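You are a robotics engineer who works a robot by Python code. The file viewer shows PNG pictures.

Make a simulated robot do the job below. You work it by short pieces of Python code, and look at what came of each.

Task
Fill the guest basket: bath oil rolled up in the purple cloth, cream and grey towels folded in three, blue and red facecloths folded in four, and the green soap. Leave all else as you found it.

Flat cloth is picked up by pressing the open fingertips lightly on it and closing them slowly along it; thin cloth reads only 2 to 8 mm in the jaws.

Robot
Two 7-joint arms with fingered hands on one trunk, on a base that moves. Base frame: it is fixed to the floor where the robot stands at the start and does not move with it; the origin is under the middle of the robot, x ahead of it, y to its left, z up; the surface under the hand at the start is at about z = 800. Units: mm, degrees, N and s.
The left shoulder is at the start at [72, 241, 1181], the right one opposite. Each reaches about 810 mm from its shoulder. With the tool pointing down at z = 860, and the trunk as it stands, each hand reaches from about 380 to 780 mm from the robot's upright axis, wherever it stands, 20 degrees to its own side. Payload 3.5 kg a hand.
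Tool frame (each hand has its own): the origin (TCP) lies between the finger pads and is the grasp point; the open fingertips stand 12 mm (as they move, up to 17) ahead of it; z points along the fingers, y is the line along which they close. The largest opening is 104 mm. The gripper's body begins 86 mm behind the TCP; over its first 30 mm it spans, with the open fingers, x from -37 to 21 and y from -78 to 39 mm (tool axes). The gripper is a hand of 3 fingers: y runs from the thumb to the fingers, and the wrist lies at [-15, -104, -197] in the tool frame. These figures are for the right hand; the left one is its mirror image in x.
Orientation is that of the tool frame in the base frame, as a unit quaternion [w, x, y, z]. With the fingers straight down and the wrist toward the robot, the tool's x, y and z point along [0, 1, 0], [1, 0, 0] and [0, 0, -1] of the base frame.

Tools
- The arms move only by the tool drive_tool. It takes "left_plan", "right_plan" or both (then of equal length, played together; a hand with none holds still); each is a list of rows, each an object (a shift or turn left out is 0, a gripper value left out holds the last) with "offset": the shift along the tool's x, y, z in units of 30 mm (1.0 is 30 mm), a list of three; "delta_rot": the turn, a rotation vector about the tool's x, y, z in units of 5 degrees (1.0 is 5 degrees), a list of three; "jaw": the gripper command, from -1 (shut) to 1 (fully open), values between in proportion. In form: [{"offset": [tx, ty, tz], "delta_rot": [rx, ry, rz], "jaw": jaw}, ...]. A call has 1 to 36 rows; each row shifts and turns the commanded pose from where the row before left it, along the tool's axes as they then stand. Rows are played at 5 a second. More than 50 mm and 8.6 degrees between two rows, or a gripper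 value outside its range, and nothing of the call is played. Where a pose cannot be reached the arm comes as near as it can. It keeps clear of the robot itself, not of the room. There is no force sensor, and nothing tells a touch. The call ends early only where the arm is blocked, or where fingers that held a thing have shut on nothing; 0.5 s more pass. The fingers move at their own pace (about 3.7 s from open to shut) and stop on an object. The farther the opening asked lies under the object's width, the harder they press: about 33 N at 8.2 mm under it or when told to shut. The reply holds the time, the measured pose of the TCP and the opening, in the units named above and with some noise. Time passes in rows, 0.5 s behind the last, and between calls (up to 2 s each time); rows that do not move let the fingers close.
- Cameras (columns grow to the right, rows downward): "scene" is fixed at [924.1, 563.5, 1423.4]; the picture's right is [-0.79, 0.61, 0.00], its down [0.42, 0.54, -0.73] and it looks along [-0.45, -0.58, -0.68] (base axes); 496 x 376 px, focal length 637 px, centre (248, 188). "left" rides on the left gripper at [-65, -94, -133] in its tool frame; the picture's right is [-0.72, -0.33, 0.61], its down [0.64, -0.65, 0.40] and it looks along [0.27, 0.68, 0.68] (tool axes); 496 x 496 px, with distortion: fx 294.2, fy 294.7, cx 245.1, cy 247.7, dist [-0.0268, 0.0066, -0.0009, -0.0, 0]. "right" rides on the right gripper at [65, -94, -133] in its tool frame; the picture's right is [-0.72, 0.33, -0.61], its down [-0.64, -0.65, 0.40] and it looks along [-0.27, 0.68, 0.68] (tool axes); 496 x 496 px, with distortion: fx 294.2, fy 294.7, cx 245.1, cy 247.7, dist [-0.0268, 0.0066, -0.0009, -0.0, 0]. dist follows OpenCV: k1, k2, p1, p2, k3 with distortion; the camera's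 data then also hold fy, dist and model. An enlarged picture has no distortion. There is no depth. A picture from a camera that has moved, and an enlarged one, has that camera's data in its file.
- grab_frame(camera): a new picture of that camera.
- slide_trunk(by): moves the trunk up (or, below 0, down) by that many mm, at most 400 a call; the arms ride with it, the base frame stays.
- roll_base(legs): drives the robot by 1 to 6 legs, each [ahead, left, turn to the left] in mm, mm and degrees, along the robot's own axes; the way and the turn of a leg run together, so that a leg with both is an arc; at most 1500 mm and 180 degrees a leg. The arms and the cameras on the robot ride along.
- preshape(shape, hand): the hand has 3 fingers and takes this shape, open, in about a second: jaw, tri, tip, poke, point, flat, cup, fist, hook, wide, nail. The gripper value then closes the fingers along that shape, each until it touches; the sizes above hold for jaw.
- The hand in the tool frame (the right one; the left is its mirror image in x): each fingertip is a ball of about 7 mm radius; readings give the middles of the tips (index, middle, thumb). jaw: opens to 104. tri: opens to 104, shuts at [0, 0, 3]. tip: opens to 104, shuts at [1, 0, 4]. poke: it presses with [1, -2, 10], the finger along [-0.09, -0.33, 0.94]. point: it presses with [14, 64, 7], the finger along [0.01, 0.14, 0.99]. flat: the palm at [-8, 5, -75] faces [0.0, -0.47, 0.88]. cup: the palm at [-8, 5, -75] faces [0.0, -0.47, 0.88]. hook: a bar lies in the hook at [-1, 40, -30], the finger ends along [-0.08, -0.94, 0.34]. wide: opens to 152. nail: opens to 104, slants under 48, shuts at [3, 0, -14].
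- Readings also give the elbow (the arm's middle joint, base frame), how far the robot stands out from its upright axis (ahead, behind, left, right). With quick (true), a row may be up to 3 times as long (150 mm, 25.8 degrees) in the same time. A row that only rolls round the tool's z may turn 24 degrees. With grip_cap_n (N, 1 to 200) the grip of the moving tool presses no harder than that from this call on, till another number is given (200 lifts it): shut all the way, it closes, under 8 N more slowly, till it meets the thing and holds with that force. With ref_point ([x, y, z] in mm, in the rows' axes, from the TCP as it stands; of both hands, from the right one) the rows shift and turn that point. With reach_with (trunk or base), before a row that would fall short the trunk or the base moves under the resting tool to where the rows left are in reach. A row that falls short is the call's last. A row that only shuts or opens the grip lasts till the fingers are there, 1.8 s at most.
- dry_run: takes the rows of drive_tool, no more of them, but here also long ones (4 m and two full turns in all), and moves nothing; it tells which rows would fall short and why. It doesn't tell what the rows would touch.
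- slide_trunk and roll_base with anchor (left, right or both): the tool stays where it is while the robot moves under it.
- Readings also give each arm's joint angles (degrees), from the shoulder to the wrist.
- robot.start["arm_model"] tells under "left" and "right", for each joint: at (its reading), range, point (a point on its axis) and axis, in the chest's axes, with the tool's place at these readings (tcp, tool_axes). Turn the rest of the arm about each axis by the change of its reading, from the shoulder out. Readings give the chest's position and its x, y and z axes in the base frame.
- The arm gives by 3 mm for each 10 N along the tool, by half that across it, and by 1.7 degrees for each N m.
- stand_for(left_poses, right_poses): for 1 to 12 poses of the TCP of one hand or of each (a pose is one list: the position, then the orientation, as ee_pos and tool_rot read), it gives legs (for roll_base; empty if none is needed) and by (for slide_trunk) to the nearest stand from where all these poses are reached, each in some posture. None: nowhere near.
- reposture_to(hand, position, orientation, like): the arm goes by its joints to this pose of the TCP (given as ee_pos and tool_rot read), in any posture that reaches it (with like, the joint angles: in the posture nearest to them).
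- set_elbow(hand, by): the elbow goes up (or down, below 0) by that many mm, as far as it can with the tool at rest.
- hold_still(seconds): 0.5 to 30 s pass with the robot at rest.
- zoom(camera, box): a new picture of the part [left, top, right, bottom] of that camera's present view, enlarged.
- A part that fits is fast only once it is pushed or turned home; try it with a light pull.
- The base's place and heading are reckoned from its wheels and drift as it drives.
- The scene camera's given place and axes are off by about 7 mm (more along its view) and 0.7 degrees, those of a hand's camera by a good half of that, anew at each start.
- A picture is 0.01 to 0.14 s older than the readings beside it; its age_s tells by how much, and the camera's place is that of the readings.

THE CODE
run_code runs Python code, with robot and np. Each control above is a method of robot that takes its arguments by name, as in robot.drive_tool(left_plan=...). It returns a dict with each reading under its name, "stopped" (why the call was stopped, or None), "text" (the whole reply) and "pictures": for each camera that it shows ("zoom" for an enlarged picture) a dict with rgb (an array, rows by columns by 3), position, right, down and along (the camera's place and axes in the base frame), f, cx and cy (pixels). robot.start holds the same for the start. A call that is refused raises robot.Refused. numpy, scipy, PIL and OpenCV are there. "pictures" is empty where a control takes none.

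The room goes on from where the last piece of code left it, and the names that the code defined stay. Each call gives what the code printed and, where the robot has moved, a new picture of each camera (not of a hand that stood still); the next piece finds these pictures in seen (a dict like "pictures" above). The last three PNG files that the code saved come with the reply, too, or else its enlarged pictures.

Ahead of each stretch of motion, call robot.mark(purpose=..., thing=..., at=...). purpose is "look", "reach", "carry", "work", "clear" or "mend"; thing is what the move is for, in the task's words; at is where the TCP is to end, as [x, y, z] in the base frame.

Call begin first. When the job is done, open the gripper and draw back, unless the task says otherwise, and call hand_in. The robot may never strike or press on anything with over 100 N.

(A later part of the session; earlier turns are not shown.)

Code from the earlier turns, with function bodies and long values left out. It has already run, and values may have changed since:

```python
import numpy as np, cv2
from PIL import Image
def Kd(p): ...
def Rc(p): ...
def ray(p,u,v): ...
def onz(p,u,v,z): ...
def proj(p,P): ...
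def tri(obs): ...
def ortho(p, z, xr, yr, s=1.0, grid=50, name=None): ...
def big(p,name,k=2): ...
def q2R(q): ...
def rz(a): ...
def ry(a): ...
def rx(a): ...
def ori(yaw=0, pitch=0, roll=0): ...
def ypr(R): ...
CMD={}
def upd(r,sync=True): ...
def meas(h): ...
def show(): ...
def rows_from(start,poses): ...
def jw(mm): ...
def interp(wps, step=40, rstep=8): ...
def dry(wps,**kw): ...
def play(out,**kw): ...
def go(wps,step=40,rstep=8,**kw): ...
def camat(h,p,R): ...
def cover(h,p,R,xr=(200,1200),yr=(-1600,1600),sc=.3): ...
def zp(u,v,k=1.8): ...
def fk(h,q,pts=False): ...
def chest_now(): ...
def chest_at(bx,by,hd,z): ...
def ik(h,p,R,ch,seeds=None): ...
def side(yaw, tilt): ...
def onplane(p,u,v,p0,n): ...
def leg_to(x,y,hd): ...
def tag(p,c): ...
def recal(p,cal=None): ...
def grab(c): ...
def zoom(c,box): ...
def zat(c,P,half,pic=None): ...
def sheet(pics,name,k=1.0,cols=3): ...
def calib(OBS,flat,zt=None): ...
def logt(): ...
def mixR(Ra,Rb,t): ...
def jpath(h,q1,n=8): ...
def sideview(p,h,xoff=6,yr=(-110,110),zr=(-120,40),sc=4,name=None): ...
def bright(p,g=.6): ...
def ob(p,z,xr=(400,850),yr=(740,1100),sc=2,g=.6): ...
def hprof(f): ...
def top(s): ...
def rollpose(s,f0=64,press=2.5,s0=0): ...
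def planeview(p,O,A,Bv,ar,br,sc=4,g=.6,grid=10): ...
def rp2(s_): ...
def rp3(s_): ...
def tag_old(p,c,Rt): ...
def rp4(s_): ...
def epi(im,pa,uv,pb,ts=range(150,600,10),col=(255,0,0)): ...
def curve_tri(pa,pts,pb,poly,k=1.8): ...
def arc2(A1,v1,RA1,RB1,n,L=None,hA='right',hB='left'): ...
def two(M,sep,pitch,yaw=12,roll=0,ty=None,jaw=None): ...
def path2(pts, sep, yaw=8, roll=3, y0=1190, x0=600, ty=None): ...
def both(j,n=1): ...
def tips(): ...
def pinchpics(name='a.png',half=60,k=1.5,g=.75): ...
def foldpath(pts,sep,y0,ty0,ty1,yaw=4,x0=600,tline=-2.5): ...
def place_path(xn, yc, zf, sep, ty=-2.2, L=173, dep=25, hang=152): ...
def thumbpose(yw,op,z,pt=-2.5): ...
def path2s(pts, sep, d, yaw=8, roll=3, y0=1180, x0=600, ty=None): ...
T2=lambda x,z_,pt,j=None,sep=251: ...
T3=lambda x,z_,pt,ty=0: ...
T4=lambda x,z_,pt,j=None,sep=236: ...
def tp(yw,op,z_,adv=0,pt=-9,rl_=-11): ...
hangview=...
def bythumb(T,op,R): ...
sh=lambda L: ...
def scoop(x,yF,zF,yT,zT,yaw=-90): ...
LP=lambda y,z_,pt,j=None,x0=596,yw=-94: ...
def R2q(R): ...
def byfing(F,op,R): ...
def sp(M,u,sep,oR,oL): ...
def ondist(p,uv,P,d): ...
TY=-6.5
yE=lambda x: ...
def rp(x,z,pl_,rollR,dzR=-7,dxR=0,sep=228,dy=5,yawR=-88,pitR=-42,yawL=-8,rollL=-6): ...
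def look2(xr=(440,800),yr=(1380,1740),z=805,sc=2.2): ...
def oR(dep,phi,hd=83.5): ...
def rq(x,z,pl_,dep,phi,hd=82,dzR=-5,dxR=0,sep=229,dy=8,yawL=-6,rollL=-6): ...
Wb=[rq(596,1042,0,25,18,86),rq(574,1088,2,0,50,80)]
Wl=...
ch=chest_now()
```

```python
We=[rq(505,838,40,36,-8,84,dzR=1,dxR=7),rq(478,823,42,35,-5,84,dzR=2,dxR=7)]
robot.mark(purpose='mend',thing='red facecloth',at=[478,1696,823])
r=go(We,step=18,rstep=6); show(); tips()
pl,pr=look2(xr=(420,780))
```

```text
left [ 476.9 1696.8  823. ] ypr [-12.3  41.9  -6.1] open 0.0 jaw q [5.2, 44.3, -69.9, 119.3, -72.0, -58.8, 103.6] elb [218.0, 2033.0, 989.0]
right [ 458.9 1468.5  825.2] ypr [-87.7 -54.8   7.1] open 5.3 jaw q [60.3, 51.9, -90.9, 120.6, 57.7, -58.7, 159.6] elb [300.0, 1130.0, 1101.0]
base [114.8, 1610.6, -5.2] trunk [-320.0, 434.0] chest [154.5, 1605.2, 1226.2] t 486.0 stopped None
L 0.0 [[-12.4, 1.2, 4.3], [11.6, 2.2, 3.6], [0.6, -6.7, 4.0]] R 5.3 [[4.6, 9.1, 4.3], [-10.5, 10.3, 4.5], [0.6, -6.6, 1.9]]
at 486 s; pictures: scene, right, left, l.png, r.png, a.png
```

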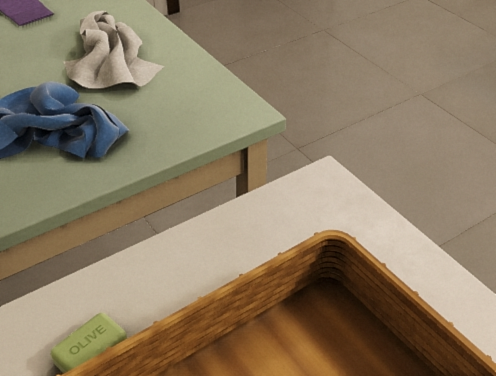

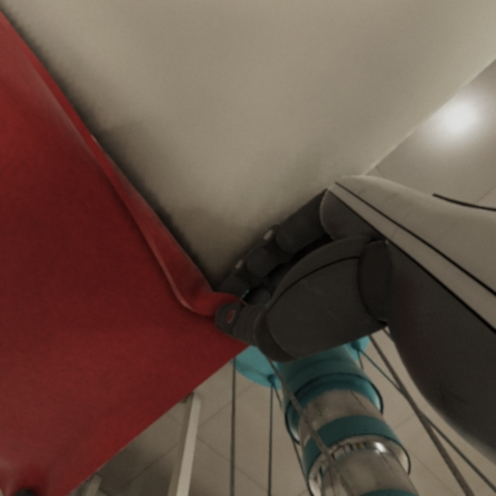

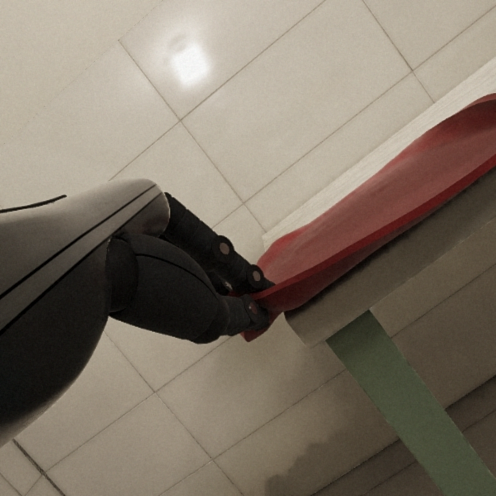

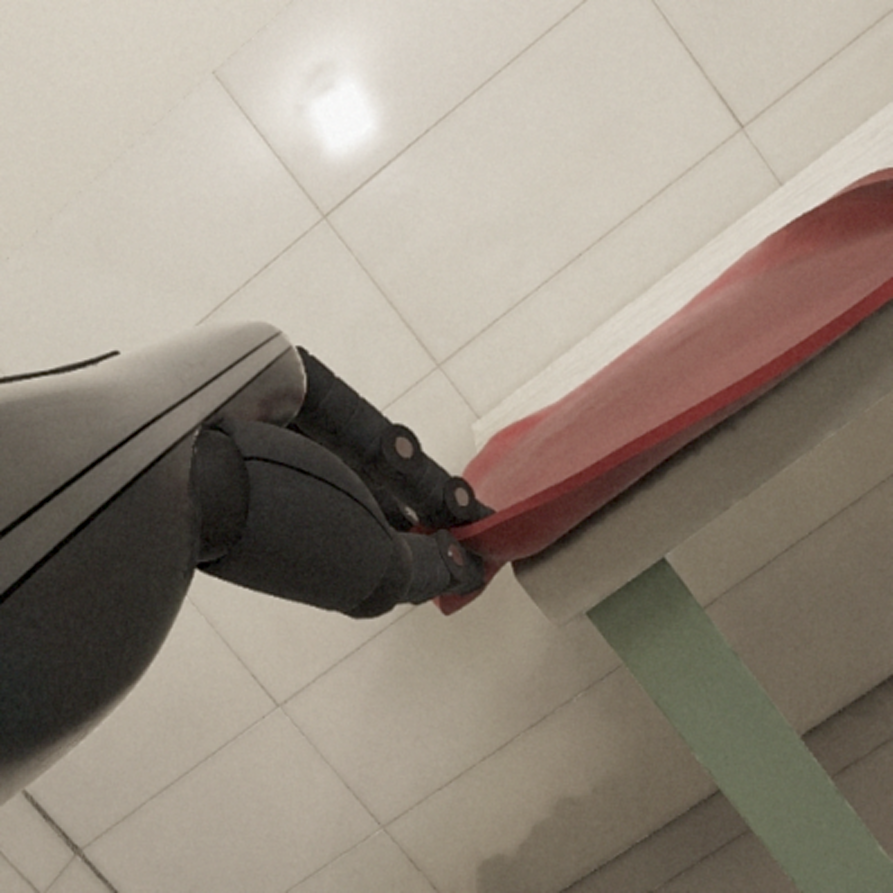

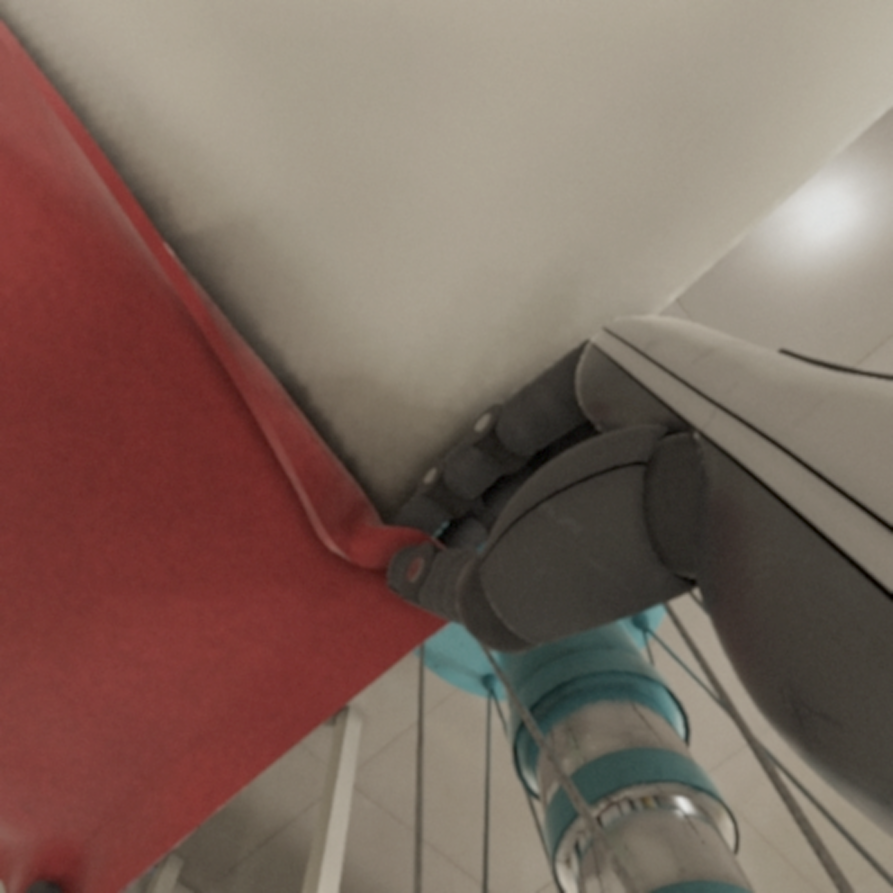

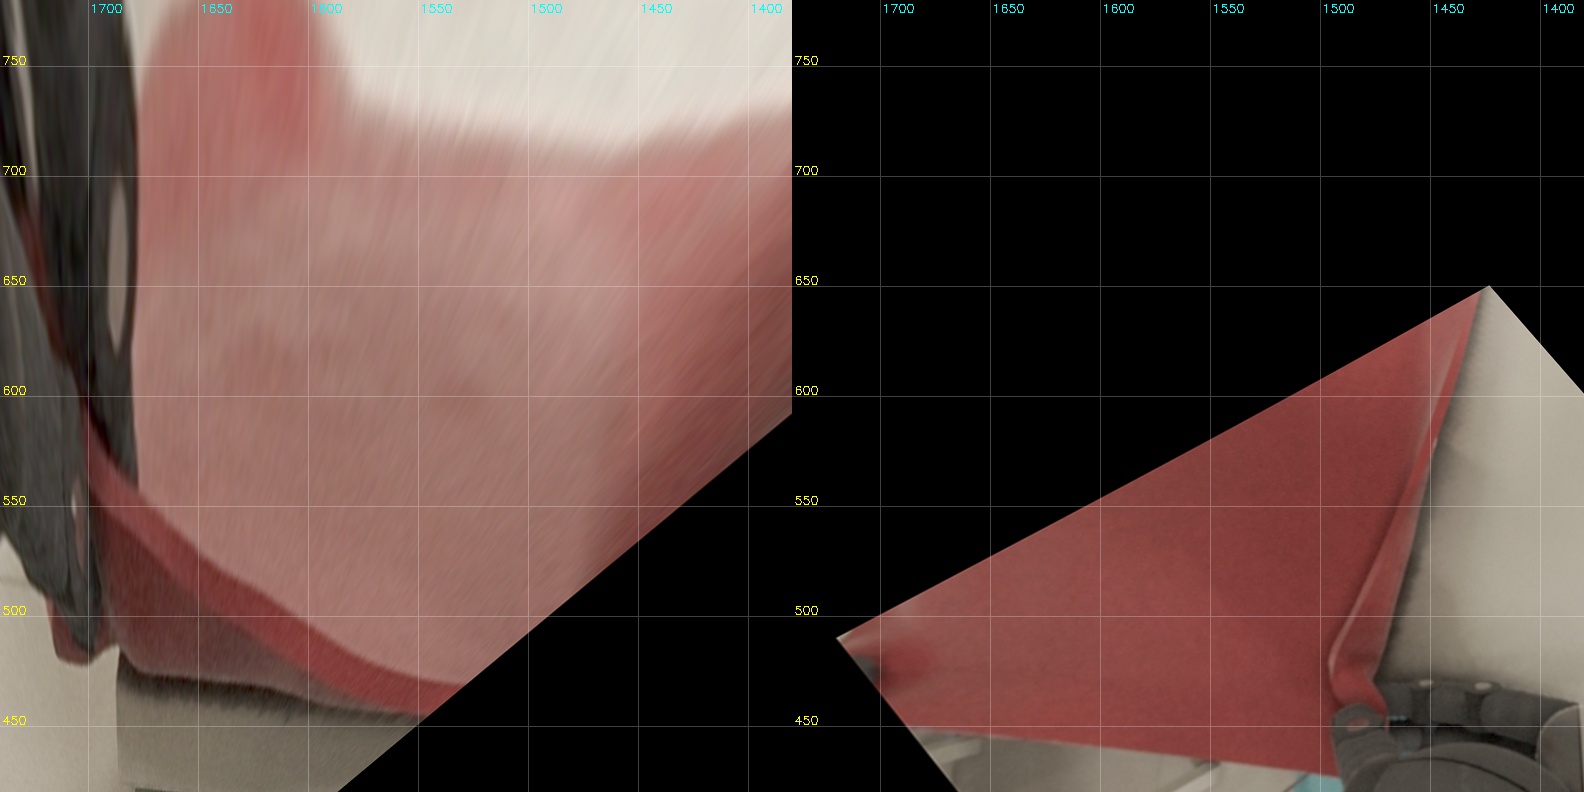

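```python
p0,R0_=CMD['right']
pa=p0-R0_[:,1]*14
Wr=[{'right':(pa,R0_,jw(34))},{'right':(pa,R0_,jw(34)),'n':3},
    {'right':(pa+np.array([-10,-48,6]),R0_,None)},
    {'right':([432,1418,872],ori(-50,-12,8),jw(40))},
    {'right':([405,1445,862],ori(-14,22,4),jw(44))},
    {'right':([398,1466,842],ori(TY+4,36,0),jw(44))}]
print(dry(Wr))
```

```text
right hand would fall short: row 5, 6 (row 5: the arm would meet the robot's body; short by 18.0 mm and 22.0 degrees; the last pose is in reach with the trunk moved by 50.0 mm; with reach_with the robot looks for a place from which the rows are in reach)
right fingertips at the last pose, as now bent (base frame): [[408.0, 1472.0, 845.0], [408.0, 1456.0, 845.0], [393.0, 1467.0, 837.0]]
at 486 s; pictures: scene
```

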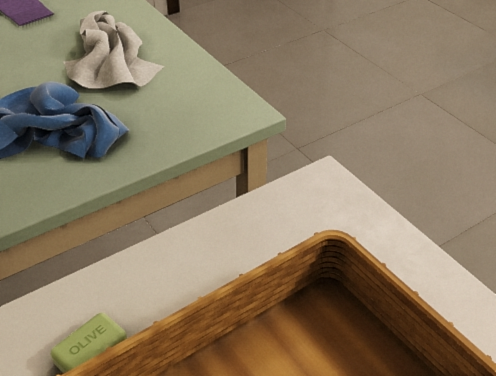

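```python
for yw in (8,18,28):
  for pt in (30,42):
    Wr=[{'right':(pa,R0_,jw(34))},
    {'right':(pa+np.array([-8,-48,6]),R0_,None)},
    {'right':([455,1400,880],ori(-45,-18,10),jw(40))},
    {'right':([440,1405,880],ori(0,8,6),jw(44))},
    {'right':([405,1440,840],ori(yw,pt,0),jw(44))},
    {'right':([410,1450,805],ori(yw,pt,0),jw(44))},
    {'right':([445,1462,805],ori(yw,pt,0),jw(44))}]
    print(yw,pt,dry(Wr).split('\n')[0])
```

```text
8 30 right hand would fall short: row 4, 5 (row 4: joint 4 at its end (1 is at the shoulder); short by 6.0 mm and 14.0 degrees; another posture of the arm reaches the last pose; with reach_with the robot looks for a place from which the rows are in reach)
8 42 right hand would fall short: row 4, 5 (row 4: joint 4 at its end (1 is at the shoulder); short by 6.0 mm and 14.0 degrees; another posture of the arm reaches the last pose; with reach_with the robot looks for a place from which the rows are in reach)
18 30 right hand would fall short: row 4, 5 (row 4: joint 4 at its end (1 is at the shoulder); short by 6.0 mm and 14.0 degrees; another posture of the arm reaches the last pose; with reach_with the robot looks for a place from which the rows are in reach)
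18 42 right hand would fall short: row 4, 5 (row 4: joint 4 at its end (1 is at the shoulder); short by 6.0 mm and 14.0 degrees; another posture of the arm reaches the last pose; with reach_with the robot looks for a place from which the rows are in reach)
28 30 right hand would fall short: row 4, 5 (row 4: joint 4 at its end (1 is at the shoulder); short by 6.0 mm and 14.0 degrees; another posture of the arm reaches the last pose; with reach_with the robot looks for a place from which the rows are in reach)
28 42 right hand would fall short: row 4, 5 (row 4: joint 4 at its end (1 is at the shoulder); short by 6.0 mm and 14.0 degrees; another posture of the arm reaches the last pose; with reach_with the robot looks for a place from which the rows are in reach)
at 486 s; pictures: scene
```

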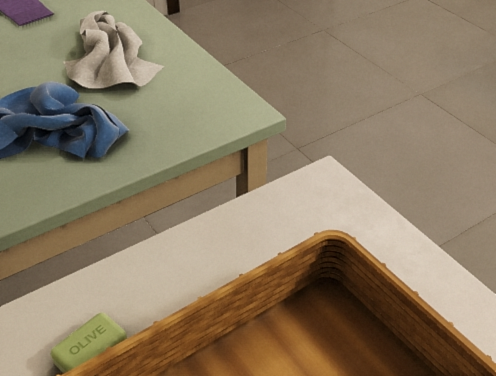

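```python
for yw,pt in ((8,40),(16,40),(24,40)):
    Wr=[{'right':(pa,R0_,jw(34))},
    {'right':(pa+np.array([-4,-48,6]),R0_,None)},
    {'right':([475,1400,850],ori(-45,-20,14),jw(40))},
    {'right':([462,1400,848],ori(0,14,8),jw(44))},
    {'right':([408,1436,836],ori(yw,pt,0),jw(44))},
    {'right':([410,1450,805],ori(yw,pt,0),jw(44))},
    {'right':([445,1462,805],ori(yw,pt,0),jw(44))}]
    print(yw,pt,dry(Wr).split('\n')[0])
```

```text
8 40 every row is in reach
16 40 every row is in reach
24 40 every row is in reach
at 486 s; pictures: scene
```

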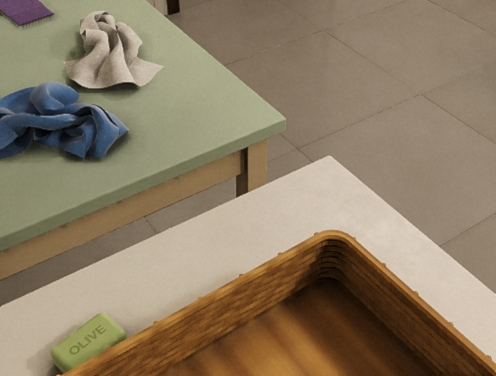

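```python
robot.mark(purpose='clear',thing='red facecloth',at=[float(v) for v in pa+np.array([-4,-48,6])])
r=go([{'right':(pa,R0_,jw(34))},{'right':(pa,R0_,jw(34)),'n':3},{'right':(pa+np.array([-4,-48,6]),R0_,None)}],step=14,rstep=6); show(); tips()
pl,pr=look2(xr=(400,760))
```

```text
left [ 477.1 1696.8  823.3] ypr [-12.3  41.9  -6.1] open 0.0 jaw q [5.2, 44.4, -69.8, 119.3, -71.9, -58.8, 103.5] elb [218.0, 2033.0, 989.0]
right [ 454.5 1429.   843.3] ypr [-87.6 -54.9   7. ] open 35.3 jaw q [62.8, 60.0, -90.8, 123.5, 63.1, -57.0, 153.6] elb [275.0, 1105.0, 1126.0]
base [114.8, 1610.6, -5.2] trunk [-320.0, 434.0] chest [154.5, 1605.3, 1226.2] t 488.1 stopped None
L 0.0 [[-12.4, 1.2, 4.3], [11.6, 2.2, 3.6], [0.6, -6.7, 4.0]] R 35.3 [[6.3, 23.9, 3.6], [-10.8, 23.5, 4.2], [0.4, -24.5, 3.9]]
at 488 s; pictures: scene, right, l.png, r.png, a.png
```

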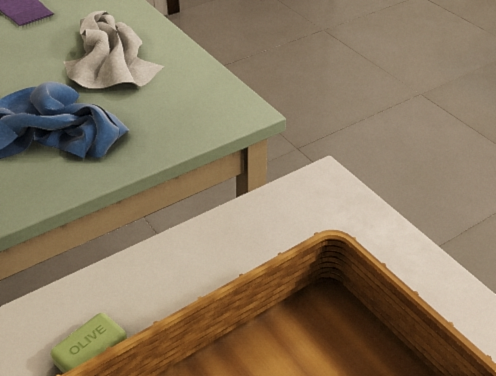

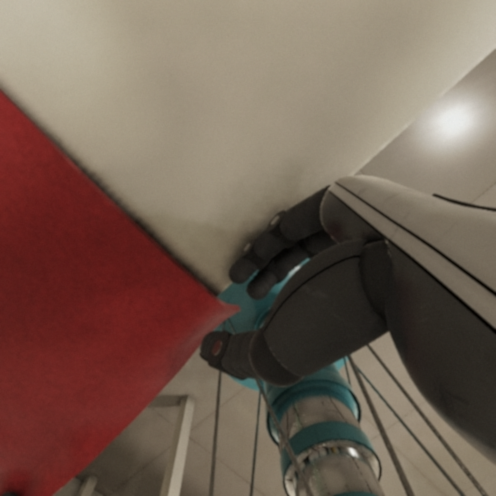

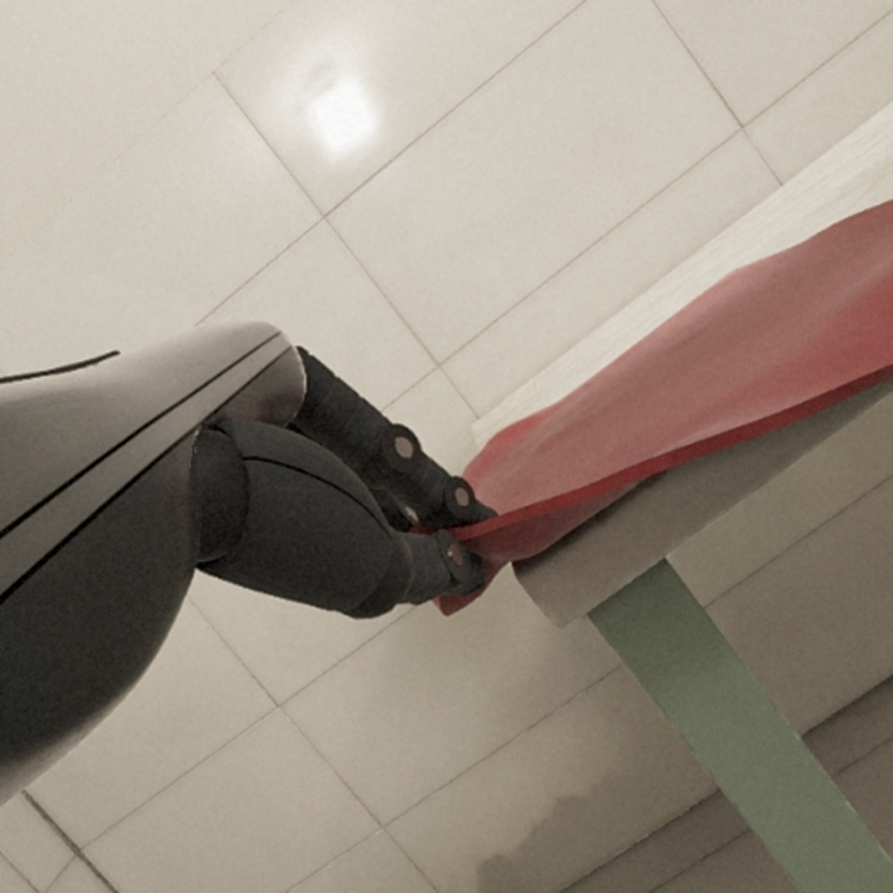

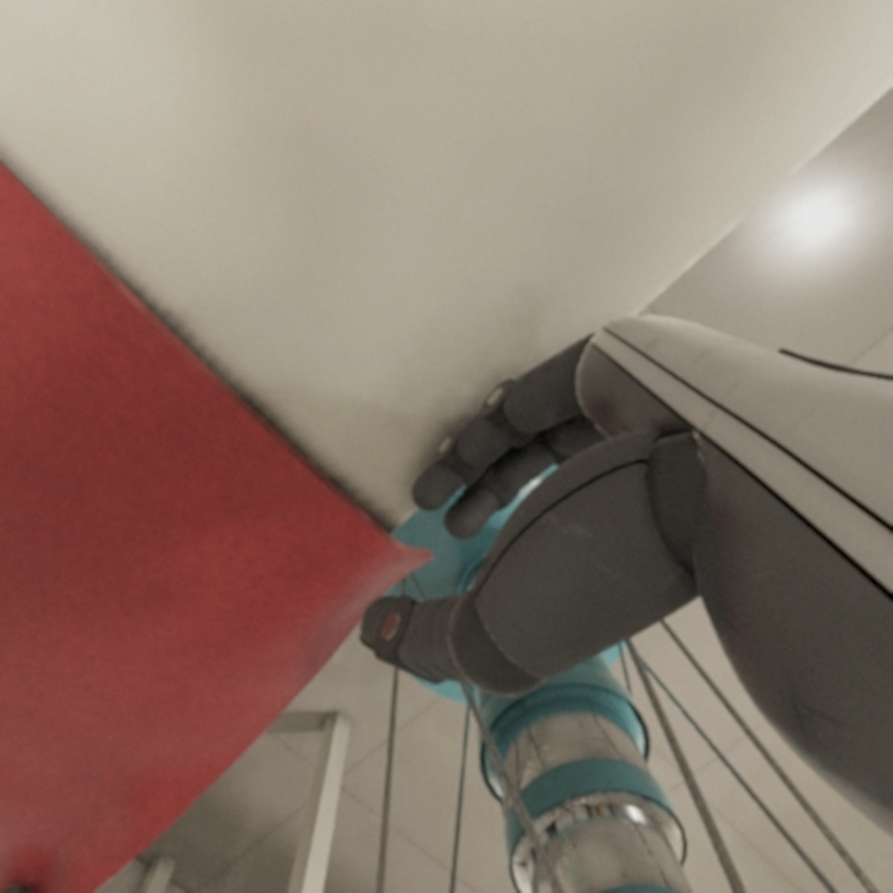

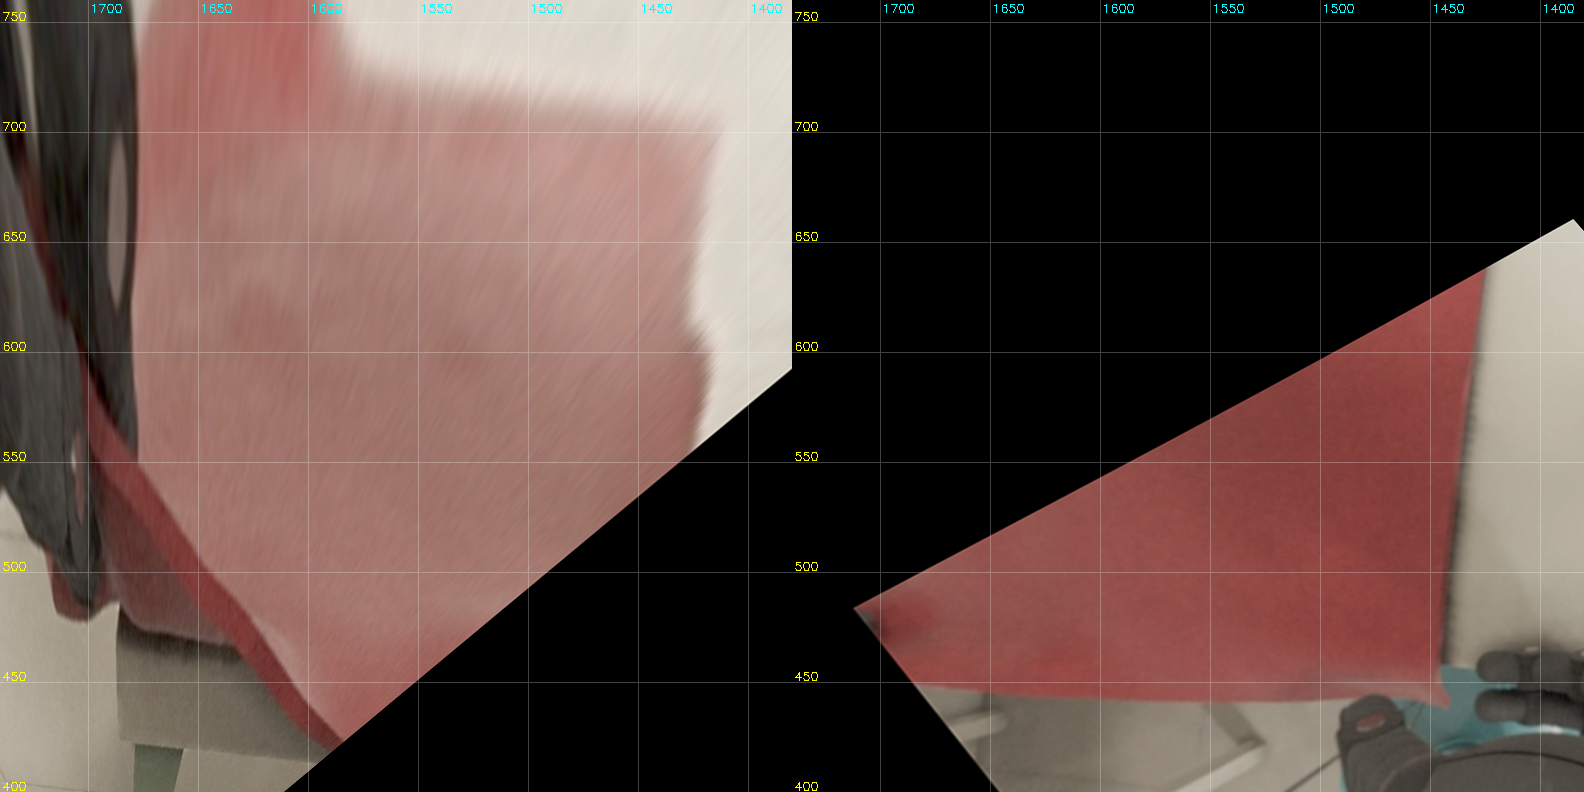

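```python
Wr=[{'right':([475,1400,850],ori(-45,-20,14),jw(42))},
    {'right':([462,1400,848],ori(0,14,8),jw(50))},
    {'right':([404,1440,832],ori(8,40,0),jw(52))}]
robot.mark(purpose='reach',thing='red facecloth',at=[404,1440,832])
r=go(Wr,step=30,rstep=8); show(); tips()
pr0=pr
pl,pr=look2(xr=(400,760))
```

```text
left [ 477.2 1696.6  823.3] ypr [-12.4  41.8  -6.2] open 0.0 jaw q [5.2, 44.4, -69.8, 119.5, -71.8, -58.8, 103.4] elb [218.0, 2033.0, 989.0]
right [ 403.2 1441.2  832.5] ypr [ 8.3 40.1 -0.4] open 51.3 jaw q [43.4, 46.8, -123.6, 126.7, -65.0, -91.2, 109.7] elb [256.0, 1150.0, 1035.0]
base [114.8, 1610.6, -5.2] trunk [-320.0, 434.0] chest [154.8, 1605.2, 1225.4] t 492.4 stopped None
L 0.0 [[-12.4, 1.2, 4.3], [11.6, 2.2, 3.6], [0.6, -6.7, 4.0]] R 51.3 [[5.8, 32.8, 4.4], [-10.6, 32.9, 5.0], [0.0, -33.9, 4.0]]
at 492 s; pictures: scene, right, l.png, r.png, a.png
```

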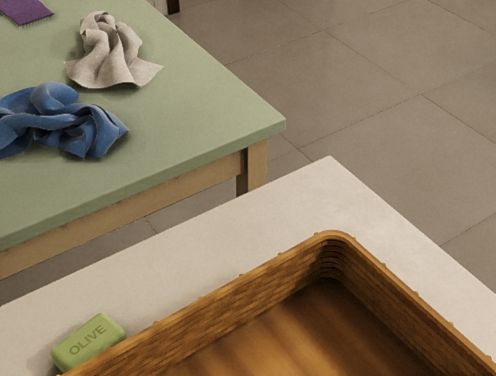

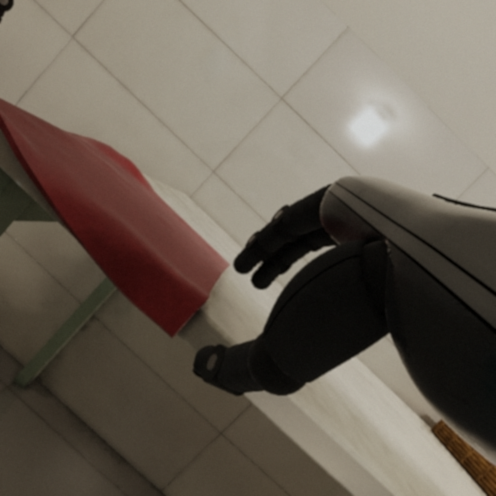

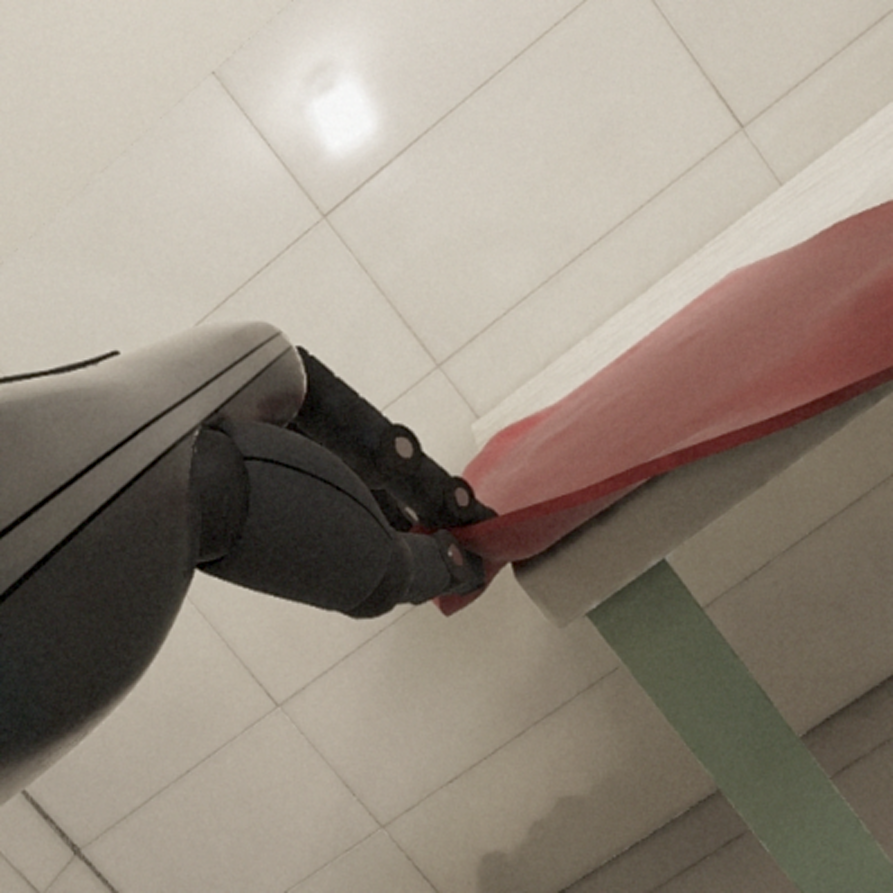

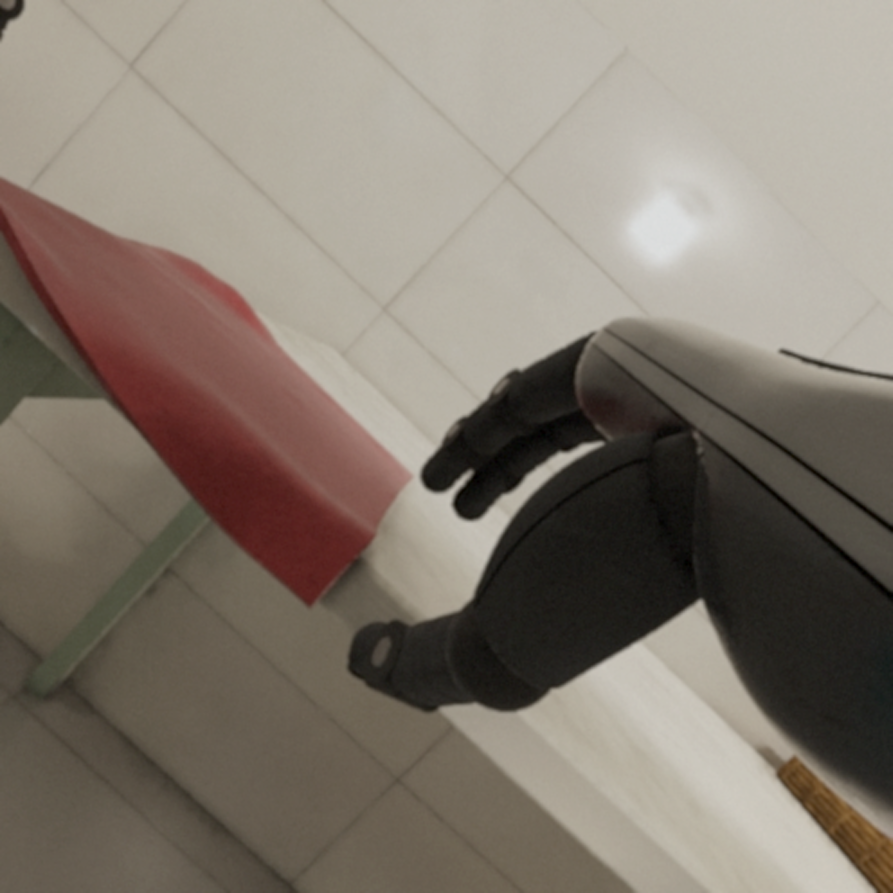

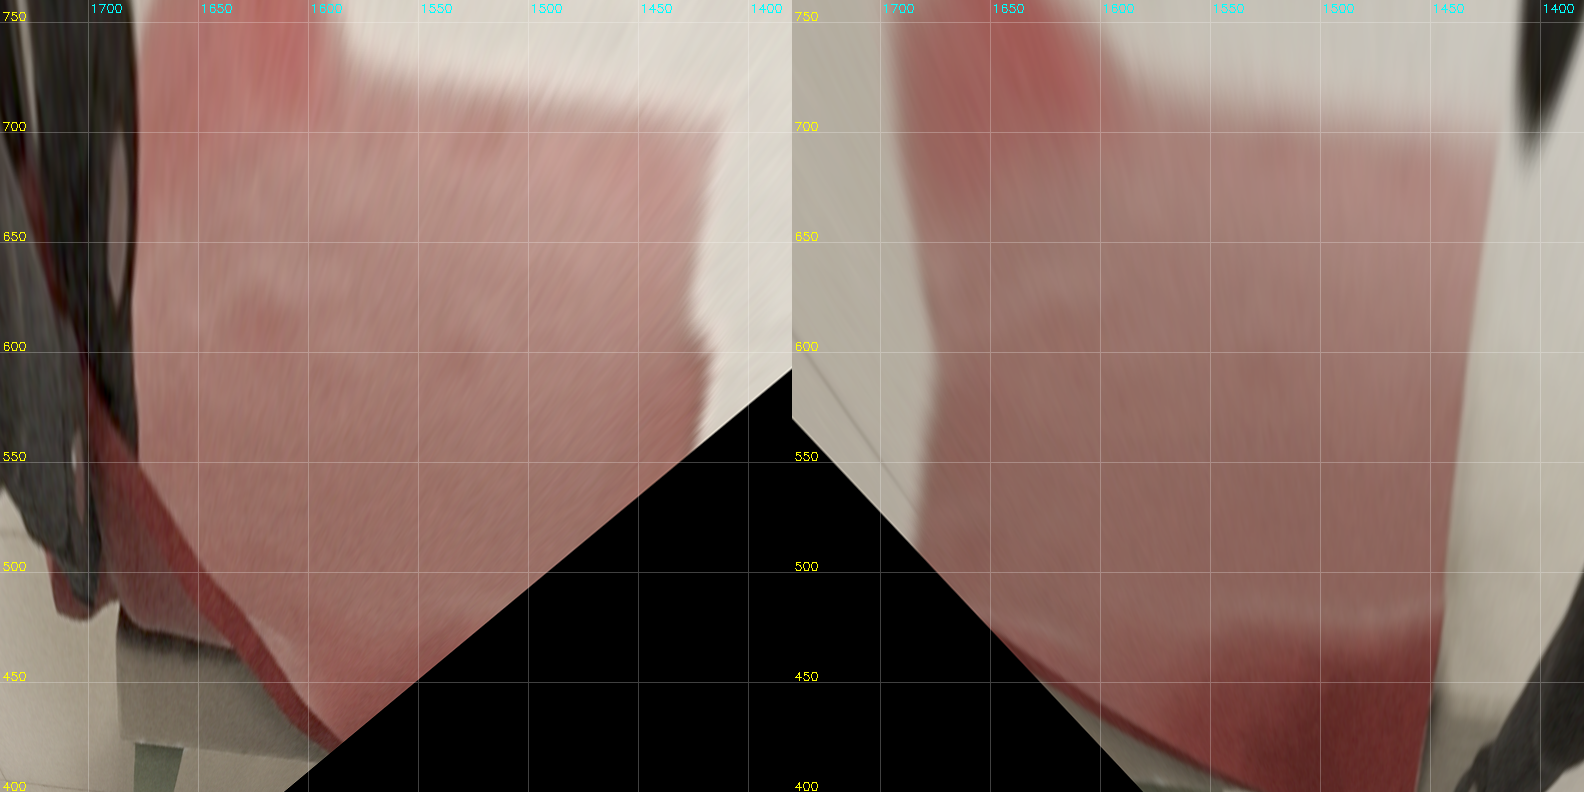

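```python
print(tri([(pr0,*zp(432,553)),(pr,*zp(311,605))]))
H=curve_tri(pr,[(311,605),(280,580),(240,545),(190,495),(140,432)],pr0,[(432,553),(410,575),(385,600),(350,640),(300,695),(250,748),(200,800),(150,845)])
zl=zat('left',[720,1640,812],45); zr=zat('right',[720,1640,812],50)
Image.fromarray(cv2.resize(bright(zl,.6),None,fx=1.8,fy=1.8,interpolation=cv2.INTER_CUBIC)).save('a.png')
Image.fromarray(cv2.resize(bright(zr,.55),None,fx=1.8,fy=1.8,interpolation=cv2.INTER_CUBIC)).save('b.png')
```

```text
(array([ 432.20884591, 1450.28189022,  782.31581252]), [1.0, 1.0])
(311, 605) [ 432.3 1451.3  782.6] 0.3
(280, 580) [ 432.5 1466.3  782.3] 0.3
(240, 545) [ 433.3 1486.1  782.3] 0.3
(190, 495) [ 433.5 1511.6  784.4] 0.3
(140, 432) [ 434.9 1539.7  789.6] 0.1
at 492 s; pictures: a.png, b.png
```

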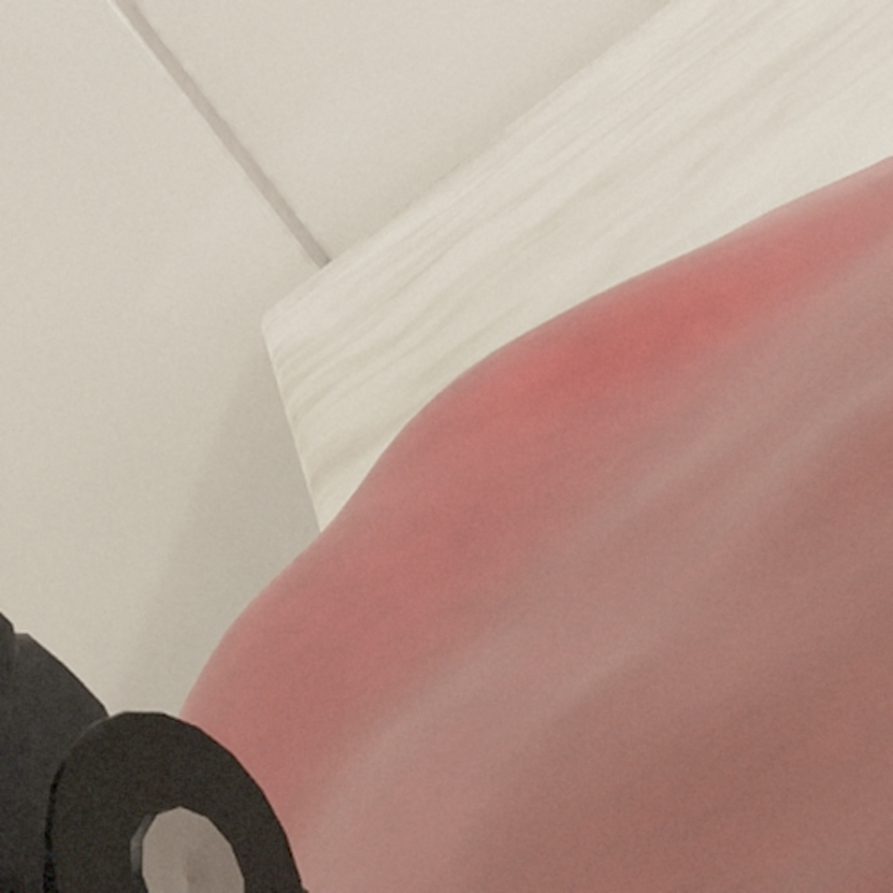

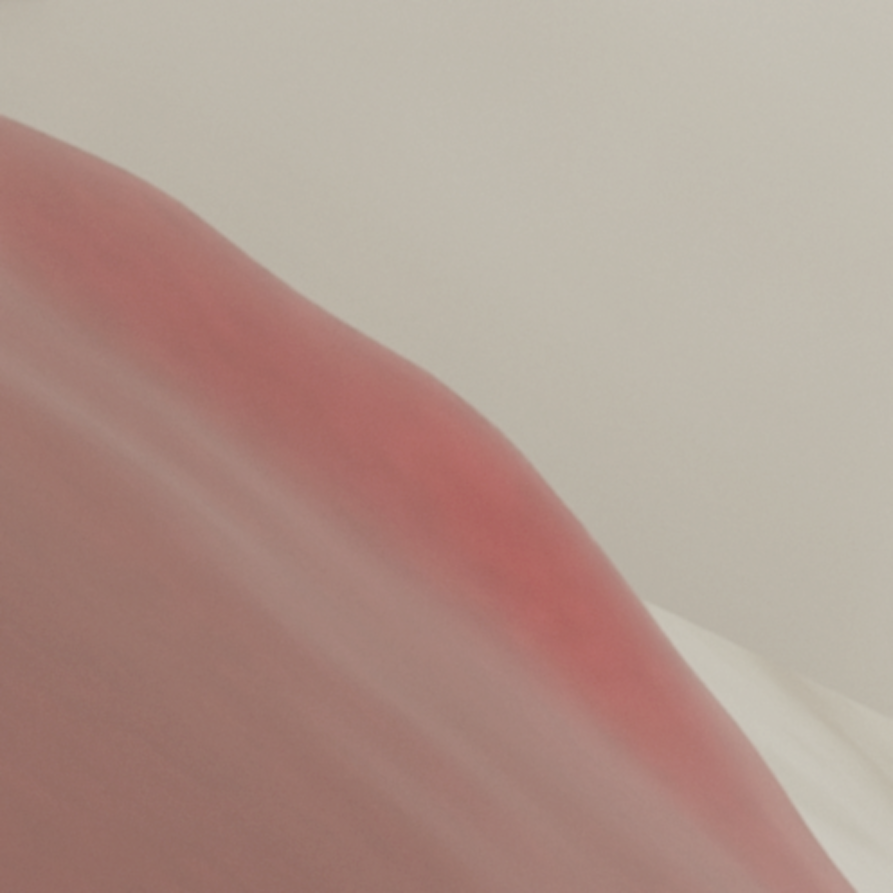

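```python
Rr=ori(4,53,0)
Wr=[{'right':bythumb((402,1464,772),52,ori(6,48,0))},{'right':bythumb((424,1473,763),52,Rr)},{'right':bythumb((445,1475,764),52,Rr)}]
Wc=[{'right':bythumb((446,1475,781),36,Rr)},{'right':bythumb((443,1475,793),16,ori(4,50,0))},{'right':(np.array([445,1475,806.]),ori(4,48,0),-1)}]
for w in Wr+Wc: p_,R_,j=w['right']; print(p_.round(1), (p_+R_@np.array([0,(j+1)*26+8.3,4])).round(1))
print(dry(Wr+Wc))
```

```text
[ 422.7 1466.2  799.6] [ 448.5 1468.9  822.5]
[ 442.3 1474.3  792.4] [ 466.1 1475.9  817.3]
[ 463.3 1476.3  793.4] [ 487.1 1477.9  818.3]
[ 459.5 1475.9  804. ] [ 478.5 1477.3  822.6]
[ 451.3 1475.6  807.6] [ 464.8 1476.5  817.5]
[ 445. 1475.  806.] [ 453.5 1475.6  809.5]
every row is in reach
right fingertips at the last pose, as now bent (base frame): [[470.0, 1484.0, 828.0], [471.0, 1467.0, 828.0], [424.0, 1475.0, 779.0]]
at 492 s; pictures: scene
```

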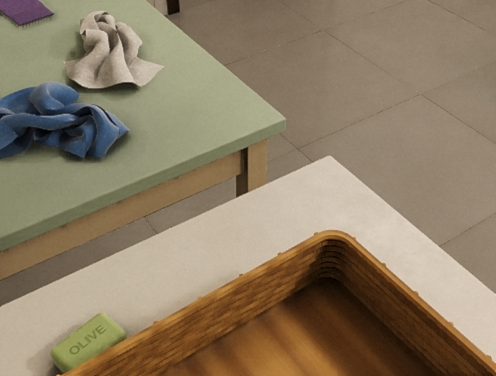

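```python
robot.mark(purpose='reach',thing='red facecloth',at=[463,1476,793])
r=go(Wr,step=18,rstep=6); show()
zr=zat('right',[445,1475,790],70)
Image.fromarray(cv2.resize(bright(zr,.55),None,fx=1.8,fy=1.8,interpolation=cv2.INTER_CUBIC)).save('b.png')
```

```text
left [ 477.2 1696.8  823.3] ypr [-12.3  41.9  -6.1] open 0.0 jaw q [5.2, 44.4, -69.8, 119.6, -71.8, -58.8, 103.4] elb [218.0, 2034.0, 989.0]
right [ 463.4 1477.3  793.2] ypr [ 4.2 53.  -0.2] open 51.3 jaw q [36.1, 32.3, -113.4, 101.1, -71.0, -92.2, 118.0] elb [263.0, 1214.0, 984.0]
base [114.8, 1610.6, -5.2] trunk [-320.0, 434.0] chest [154.7, 1605.2, 1225.3] t 494.1 stopped None
at 494 s; pictures: scene, right, b.png
```

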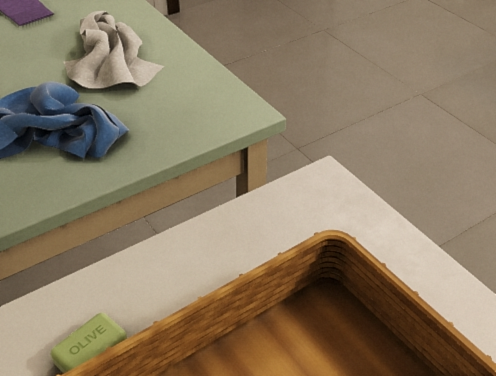

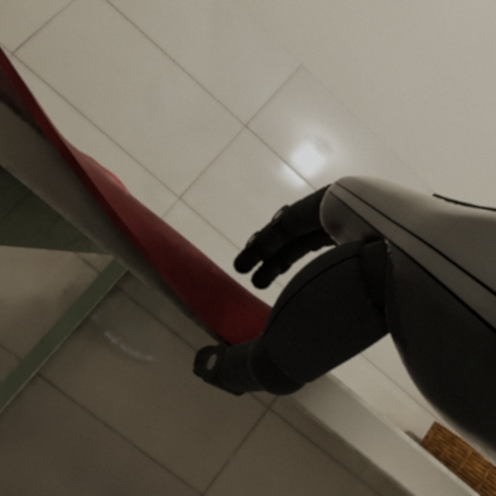

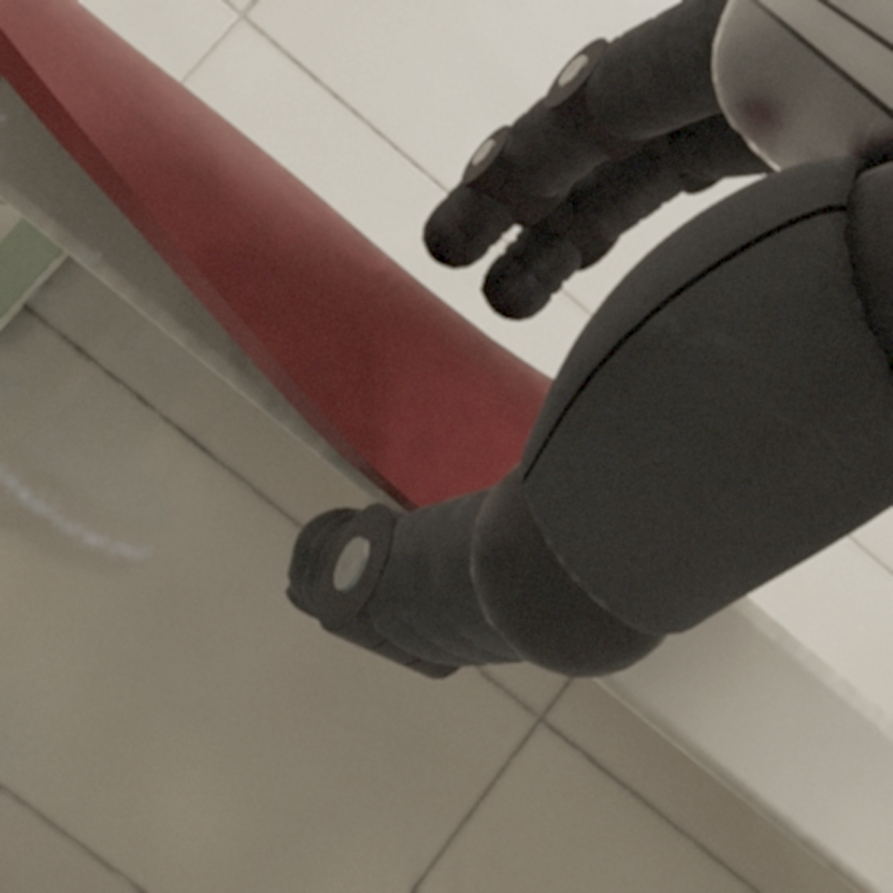

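```python
Wc=[{'right':bythumb((446,1475,781),36,Rr),'n':3},{'right':bythumb((443,1475,794),16,ori(4,50,0)),'n':4},{'right':(np.array([445,1475,810.]),ori(4,48,0),-1),'n':4},{'right':(None,None,-1),'n':1}]
robot.mark(purpose='reach',thing='red facecloth',at=[445,1475,810])
r=go(Wc,step=18,rstep=6,grip_cap_n=16); show(); tips()
zr=zat('right',[445,1475,805],70); zl=zat('left',meas('left')[0],70)
Image.fromarray(cv2.resize(bright(zr,.55),None,fx=1.8,fy=1.8,interpolation=cv2.INTER_CUBIC)).save('b.png')
```

```text
left [ 477.1 1696.8  823.2] ypr [-12.4  41.8  -6.2] open 0.0 jaw q [5.2, 44.4, -69.8, 119.4, -71.9, -58.8, 103.5] elb [218.0, 2033.0, 989.0]
right [ 444.8 1477.3  810.2] ypr [ 4.1 48.3 -0.1] open 0.0 jaw q [37.0, 35.4, -114.3, 110.7, -67.7, -92.7, 112.2] elb [261.0, 1200.0, 993.0]
base [114.8, 1610.6, -5.2] trunk [-320.0, 434.0] chest [154.5, 1605.4, 1226.0] t 497.0 stopped None
L 0.0 [[-12.4, 1.2, 4.3], [11.6, 2.2, 3.6], [0.6, -6.7, 4.0]] R 0.0 [[6.0, 3.5, 4.5], [-12.1, 2.5, 6.6], [0.1, -11.5, 4.3]]
at 498 s; pictures: scene, right, b.png
```

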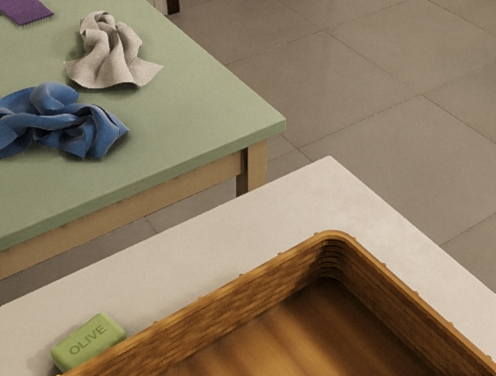

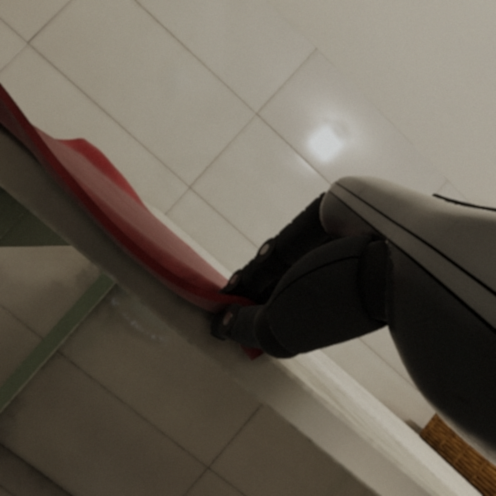

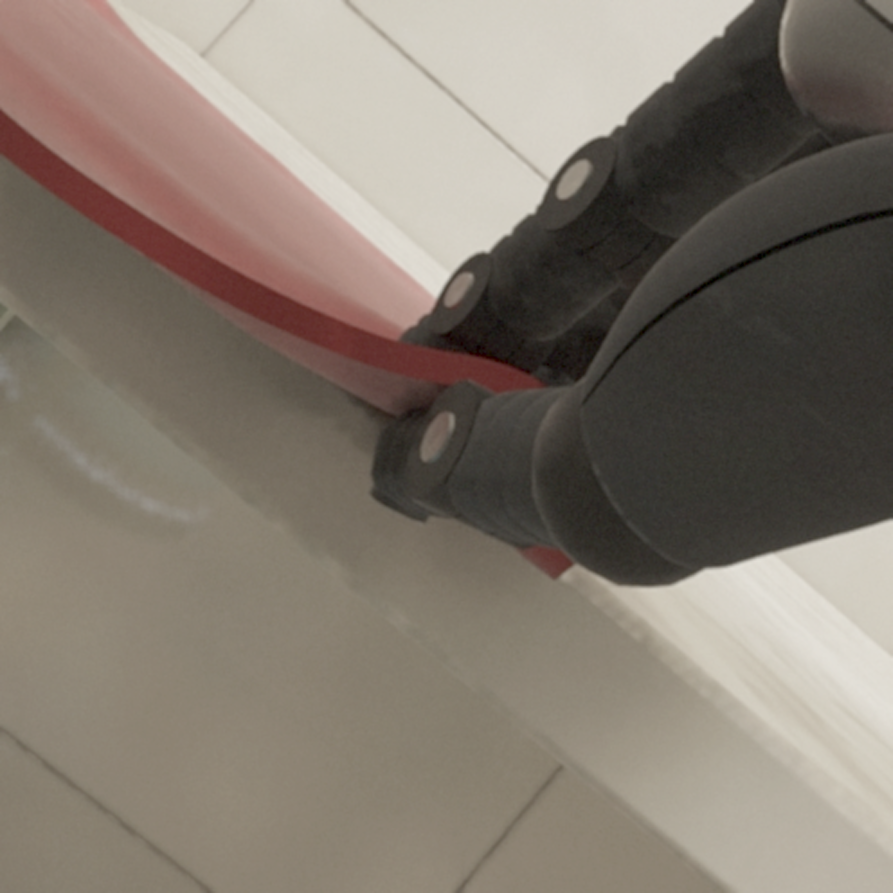

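```python
def rs(x,z,pt,dzR=0,dxR=0,sep=223,dy=6,yaw=7,roll=5):
    w=rz(TY)[:,1];f=rz(TY)[:,0];L=np.array([x,yE(x)+dy,z],float)
    return {'left':(L,ori(TY-yaw,pt,-roll),None),'right':(L-w*sep+f*dxR+[0,0,dzR],ori(TY+yaw,pt,roll),None)}
Wu=[rs(492,868,40,dzR=-4,dxR=-4,dy=8),rs(530,950,28),rs(560,1030,16),rs(574,1085,8)]
print(dry(Wu).split('\n')[0])
robot.mark(purpose='mend',thing='red facecloth',at=[574,1683,1085])
r=go(Wu,step=26,rstep=6); show(); tips()
pl,pr=hangview('b.png',lo=-300,hw=170,sc=2.2)
for n,p in(('l',pl),('r',pr)):
    Image.fromarray(cv2.resize(bright(p,.7),None,fx=1.8,fy=1.8,interpolation=cv2.INTER_CUBIC)).save(n+'.png')
```

```text
left hand would fall short: row 3, 4 (row 3: joint 4 at its end (1 is at the shoulder); short by 85.0 mm and 12.0 degrees; another posture of the arm reaches the last pose; with reach_with the robot looks for a place from which the rows are in reach)
  dev left [ -43.2    5.7 -134.6] 19.9
  dev right [ -41.9    6.4 -131.4] 19.5
STOP None clock: 499.9
left_ee_pos: [530.8, 1688.5, 950.4]
left_tool_rot: [0.215, 0.768, 0.592, 0.116]
left_opening: 0.0
left_shape: jaw
left_fingertips: [[-12.4, 1.2, 4.3], [11.6, 2.2, 3.6], [0.6, -6.7, 4.0]]
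left_joint angles: [26.4, 45.1, -59.7, 143.8, -16.4, -75.8, 67.7]
left_elbow: [306.0, 2030.0, 1012.0]
left hand out of reach, approached as far as the arm can: row 8 (row 8: joint 4 at its end (1 is at the shoulder); short by 21.0 mm and 3.0 degrees)
right_ee_pos: [506.9, 1467.6, 953.6]
right_tool_rot: [0.137, 0.678, 0.694, 0.198]
right_opening: 0.0
right_shape: jaw
right_fingertips: [[5.9, 2.0, 3.4], [-12.2, -0.6, 4.0], [0.1, -11.5, 4.3]]
right_joint angles: [58.5, 45.1, -93.4, 143.8, -14.8, -9
Traceback (most recent call last):
  File "code230", line 7, in <module>
    r=go(Wu,step=26,rstep=6); show(); tips()
RuntimeError: stopped
at 500 s; pictures: scene, right, left
```

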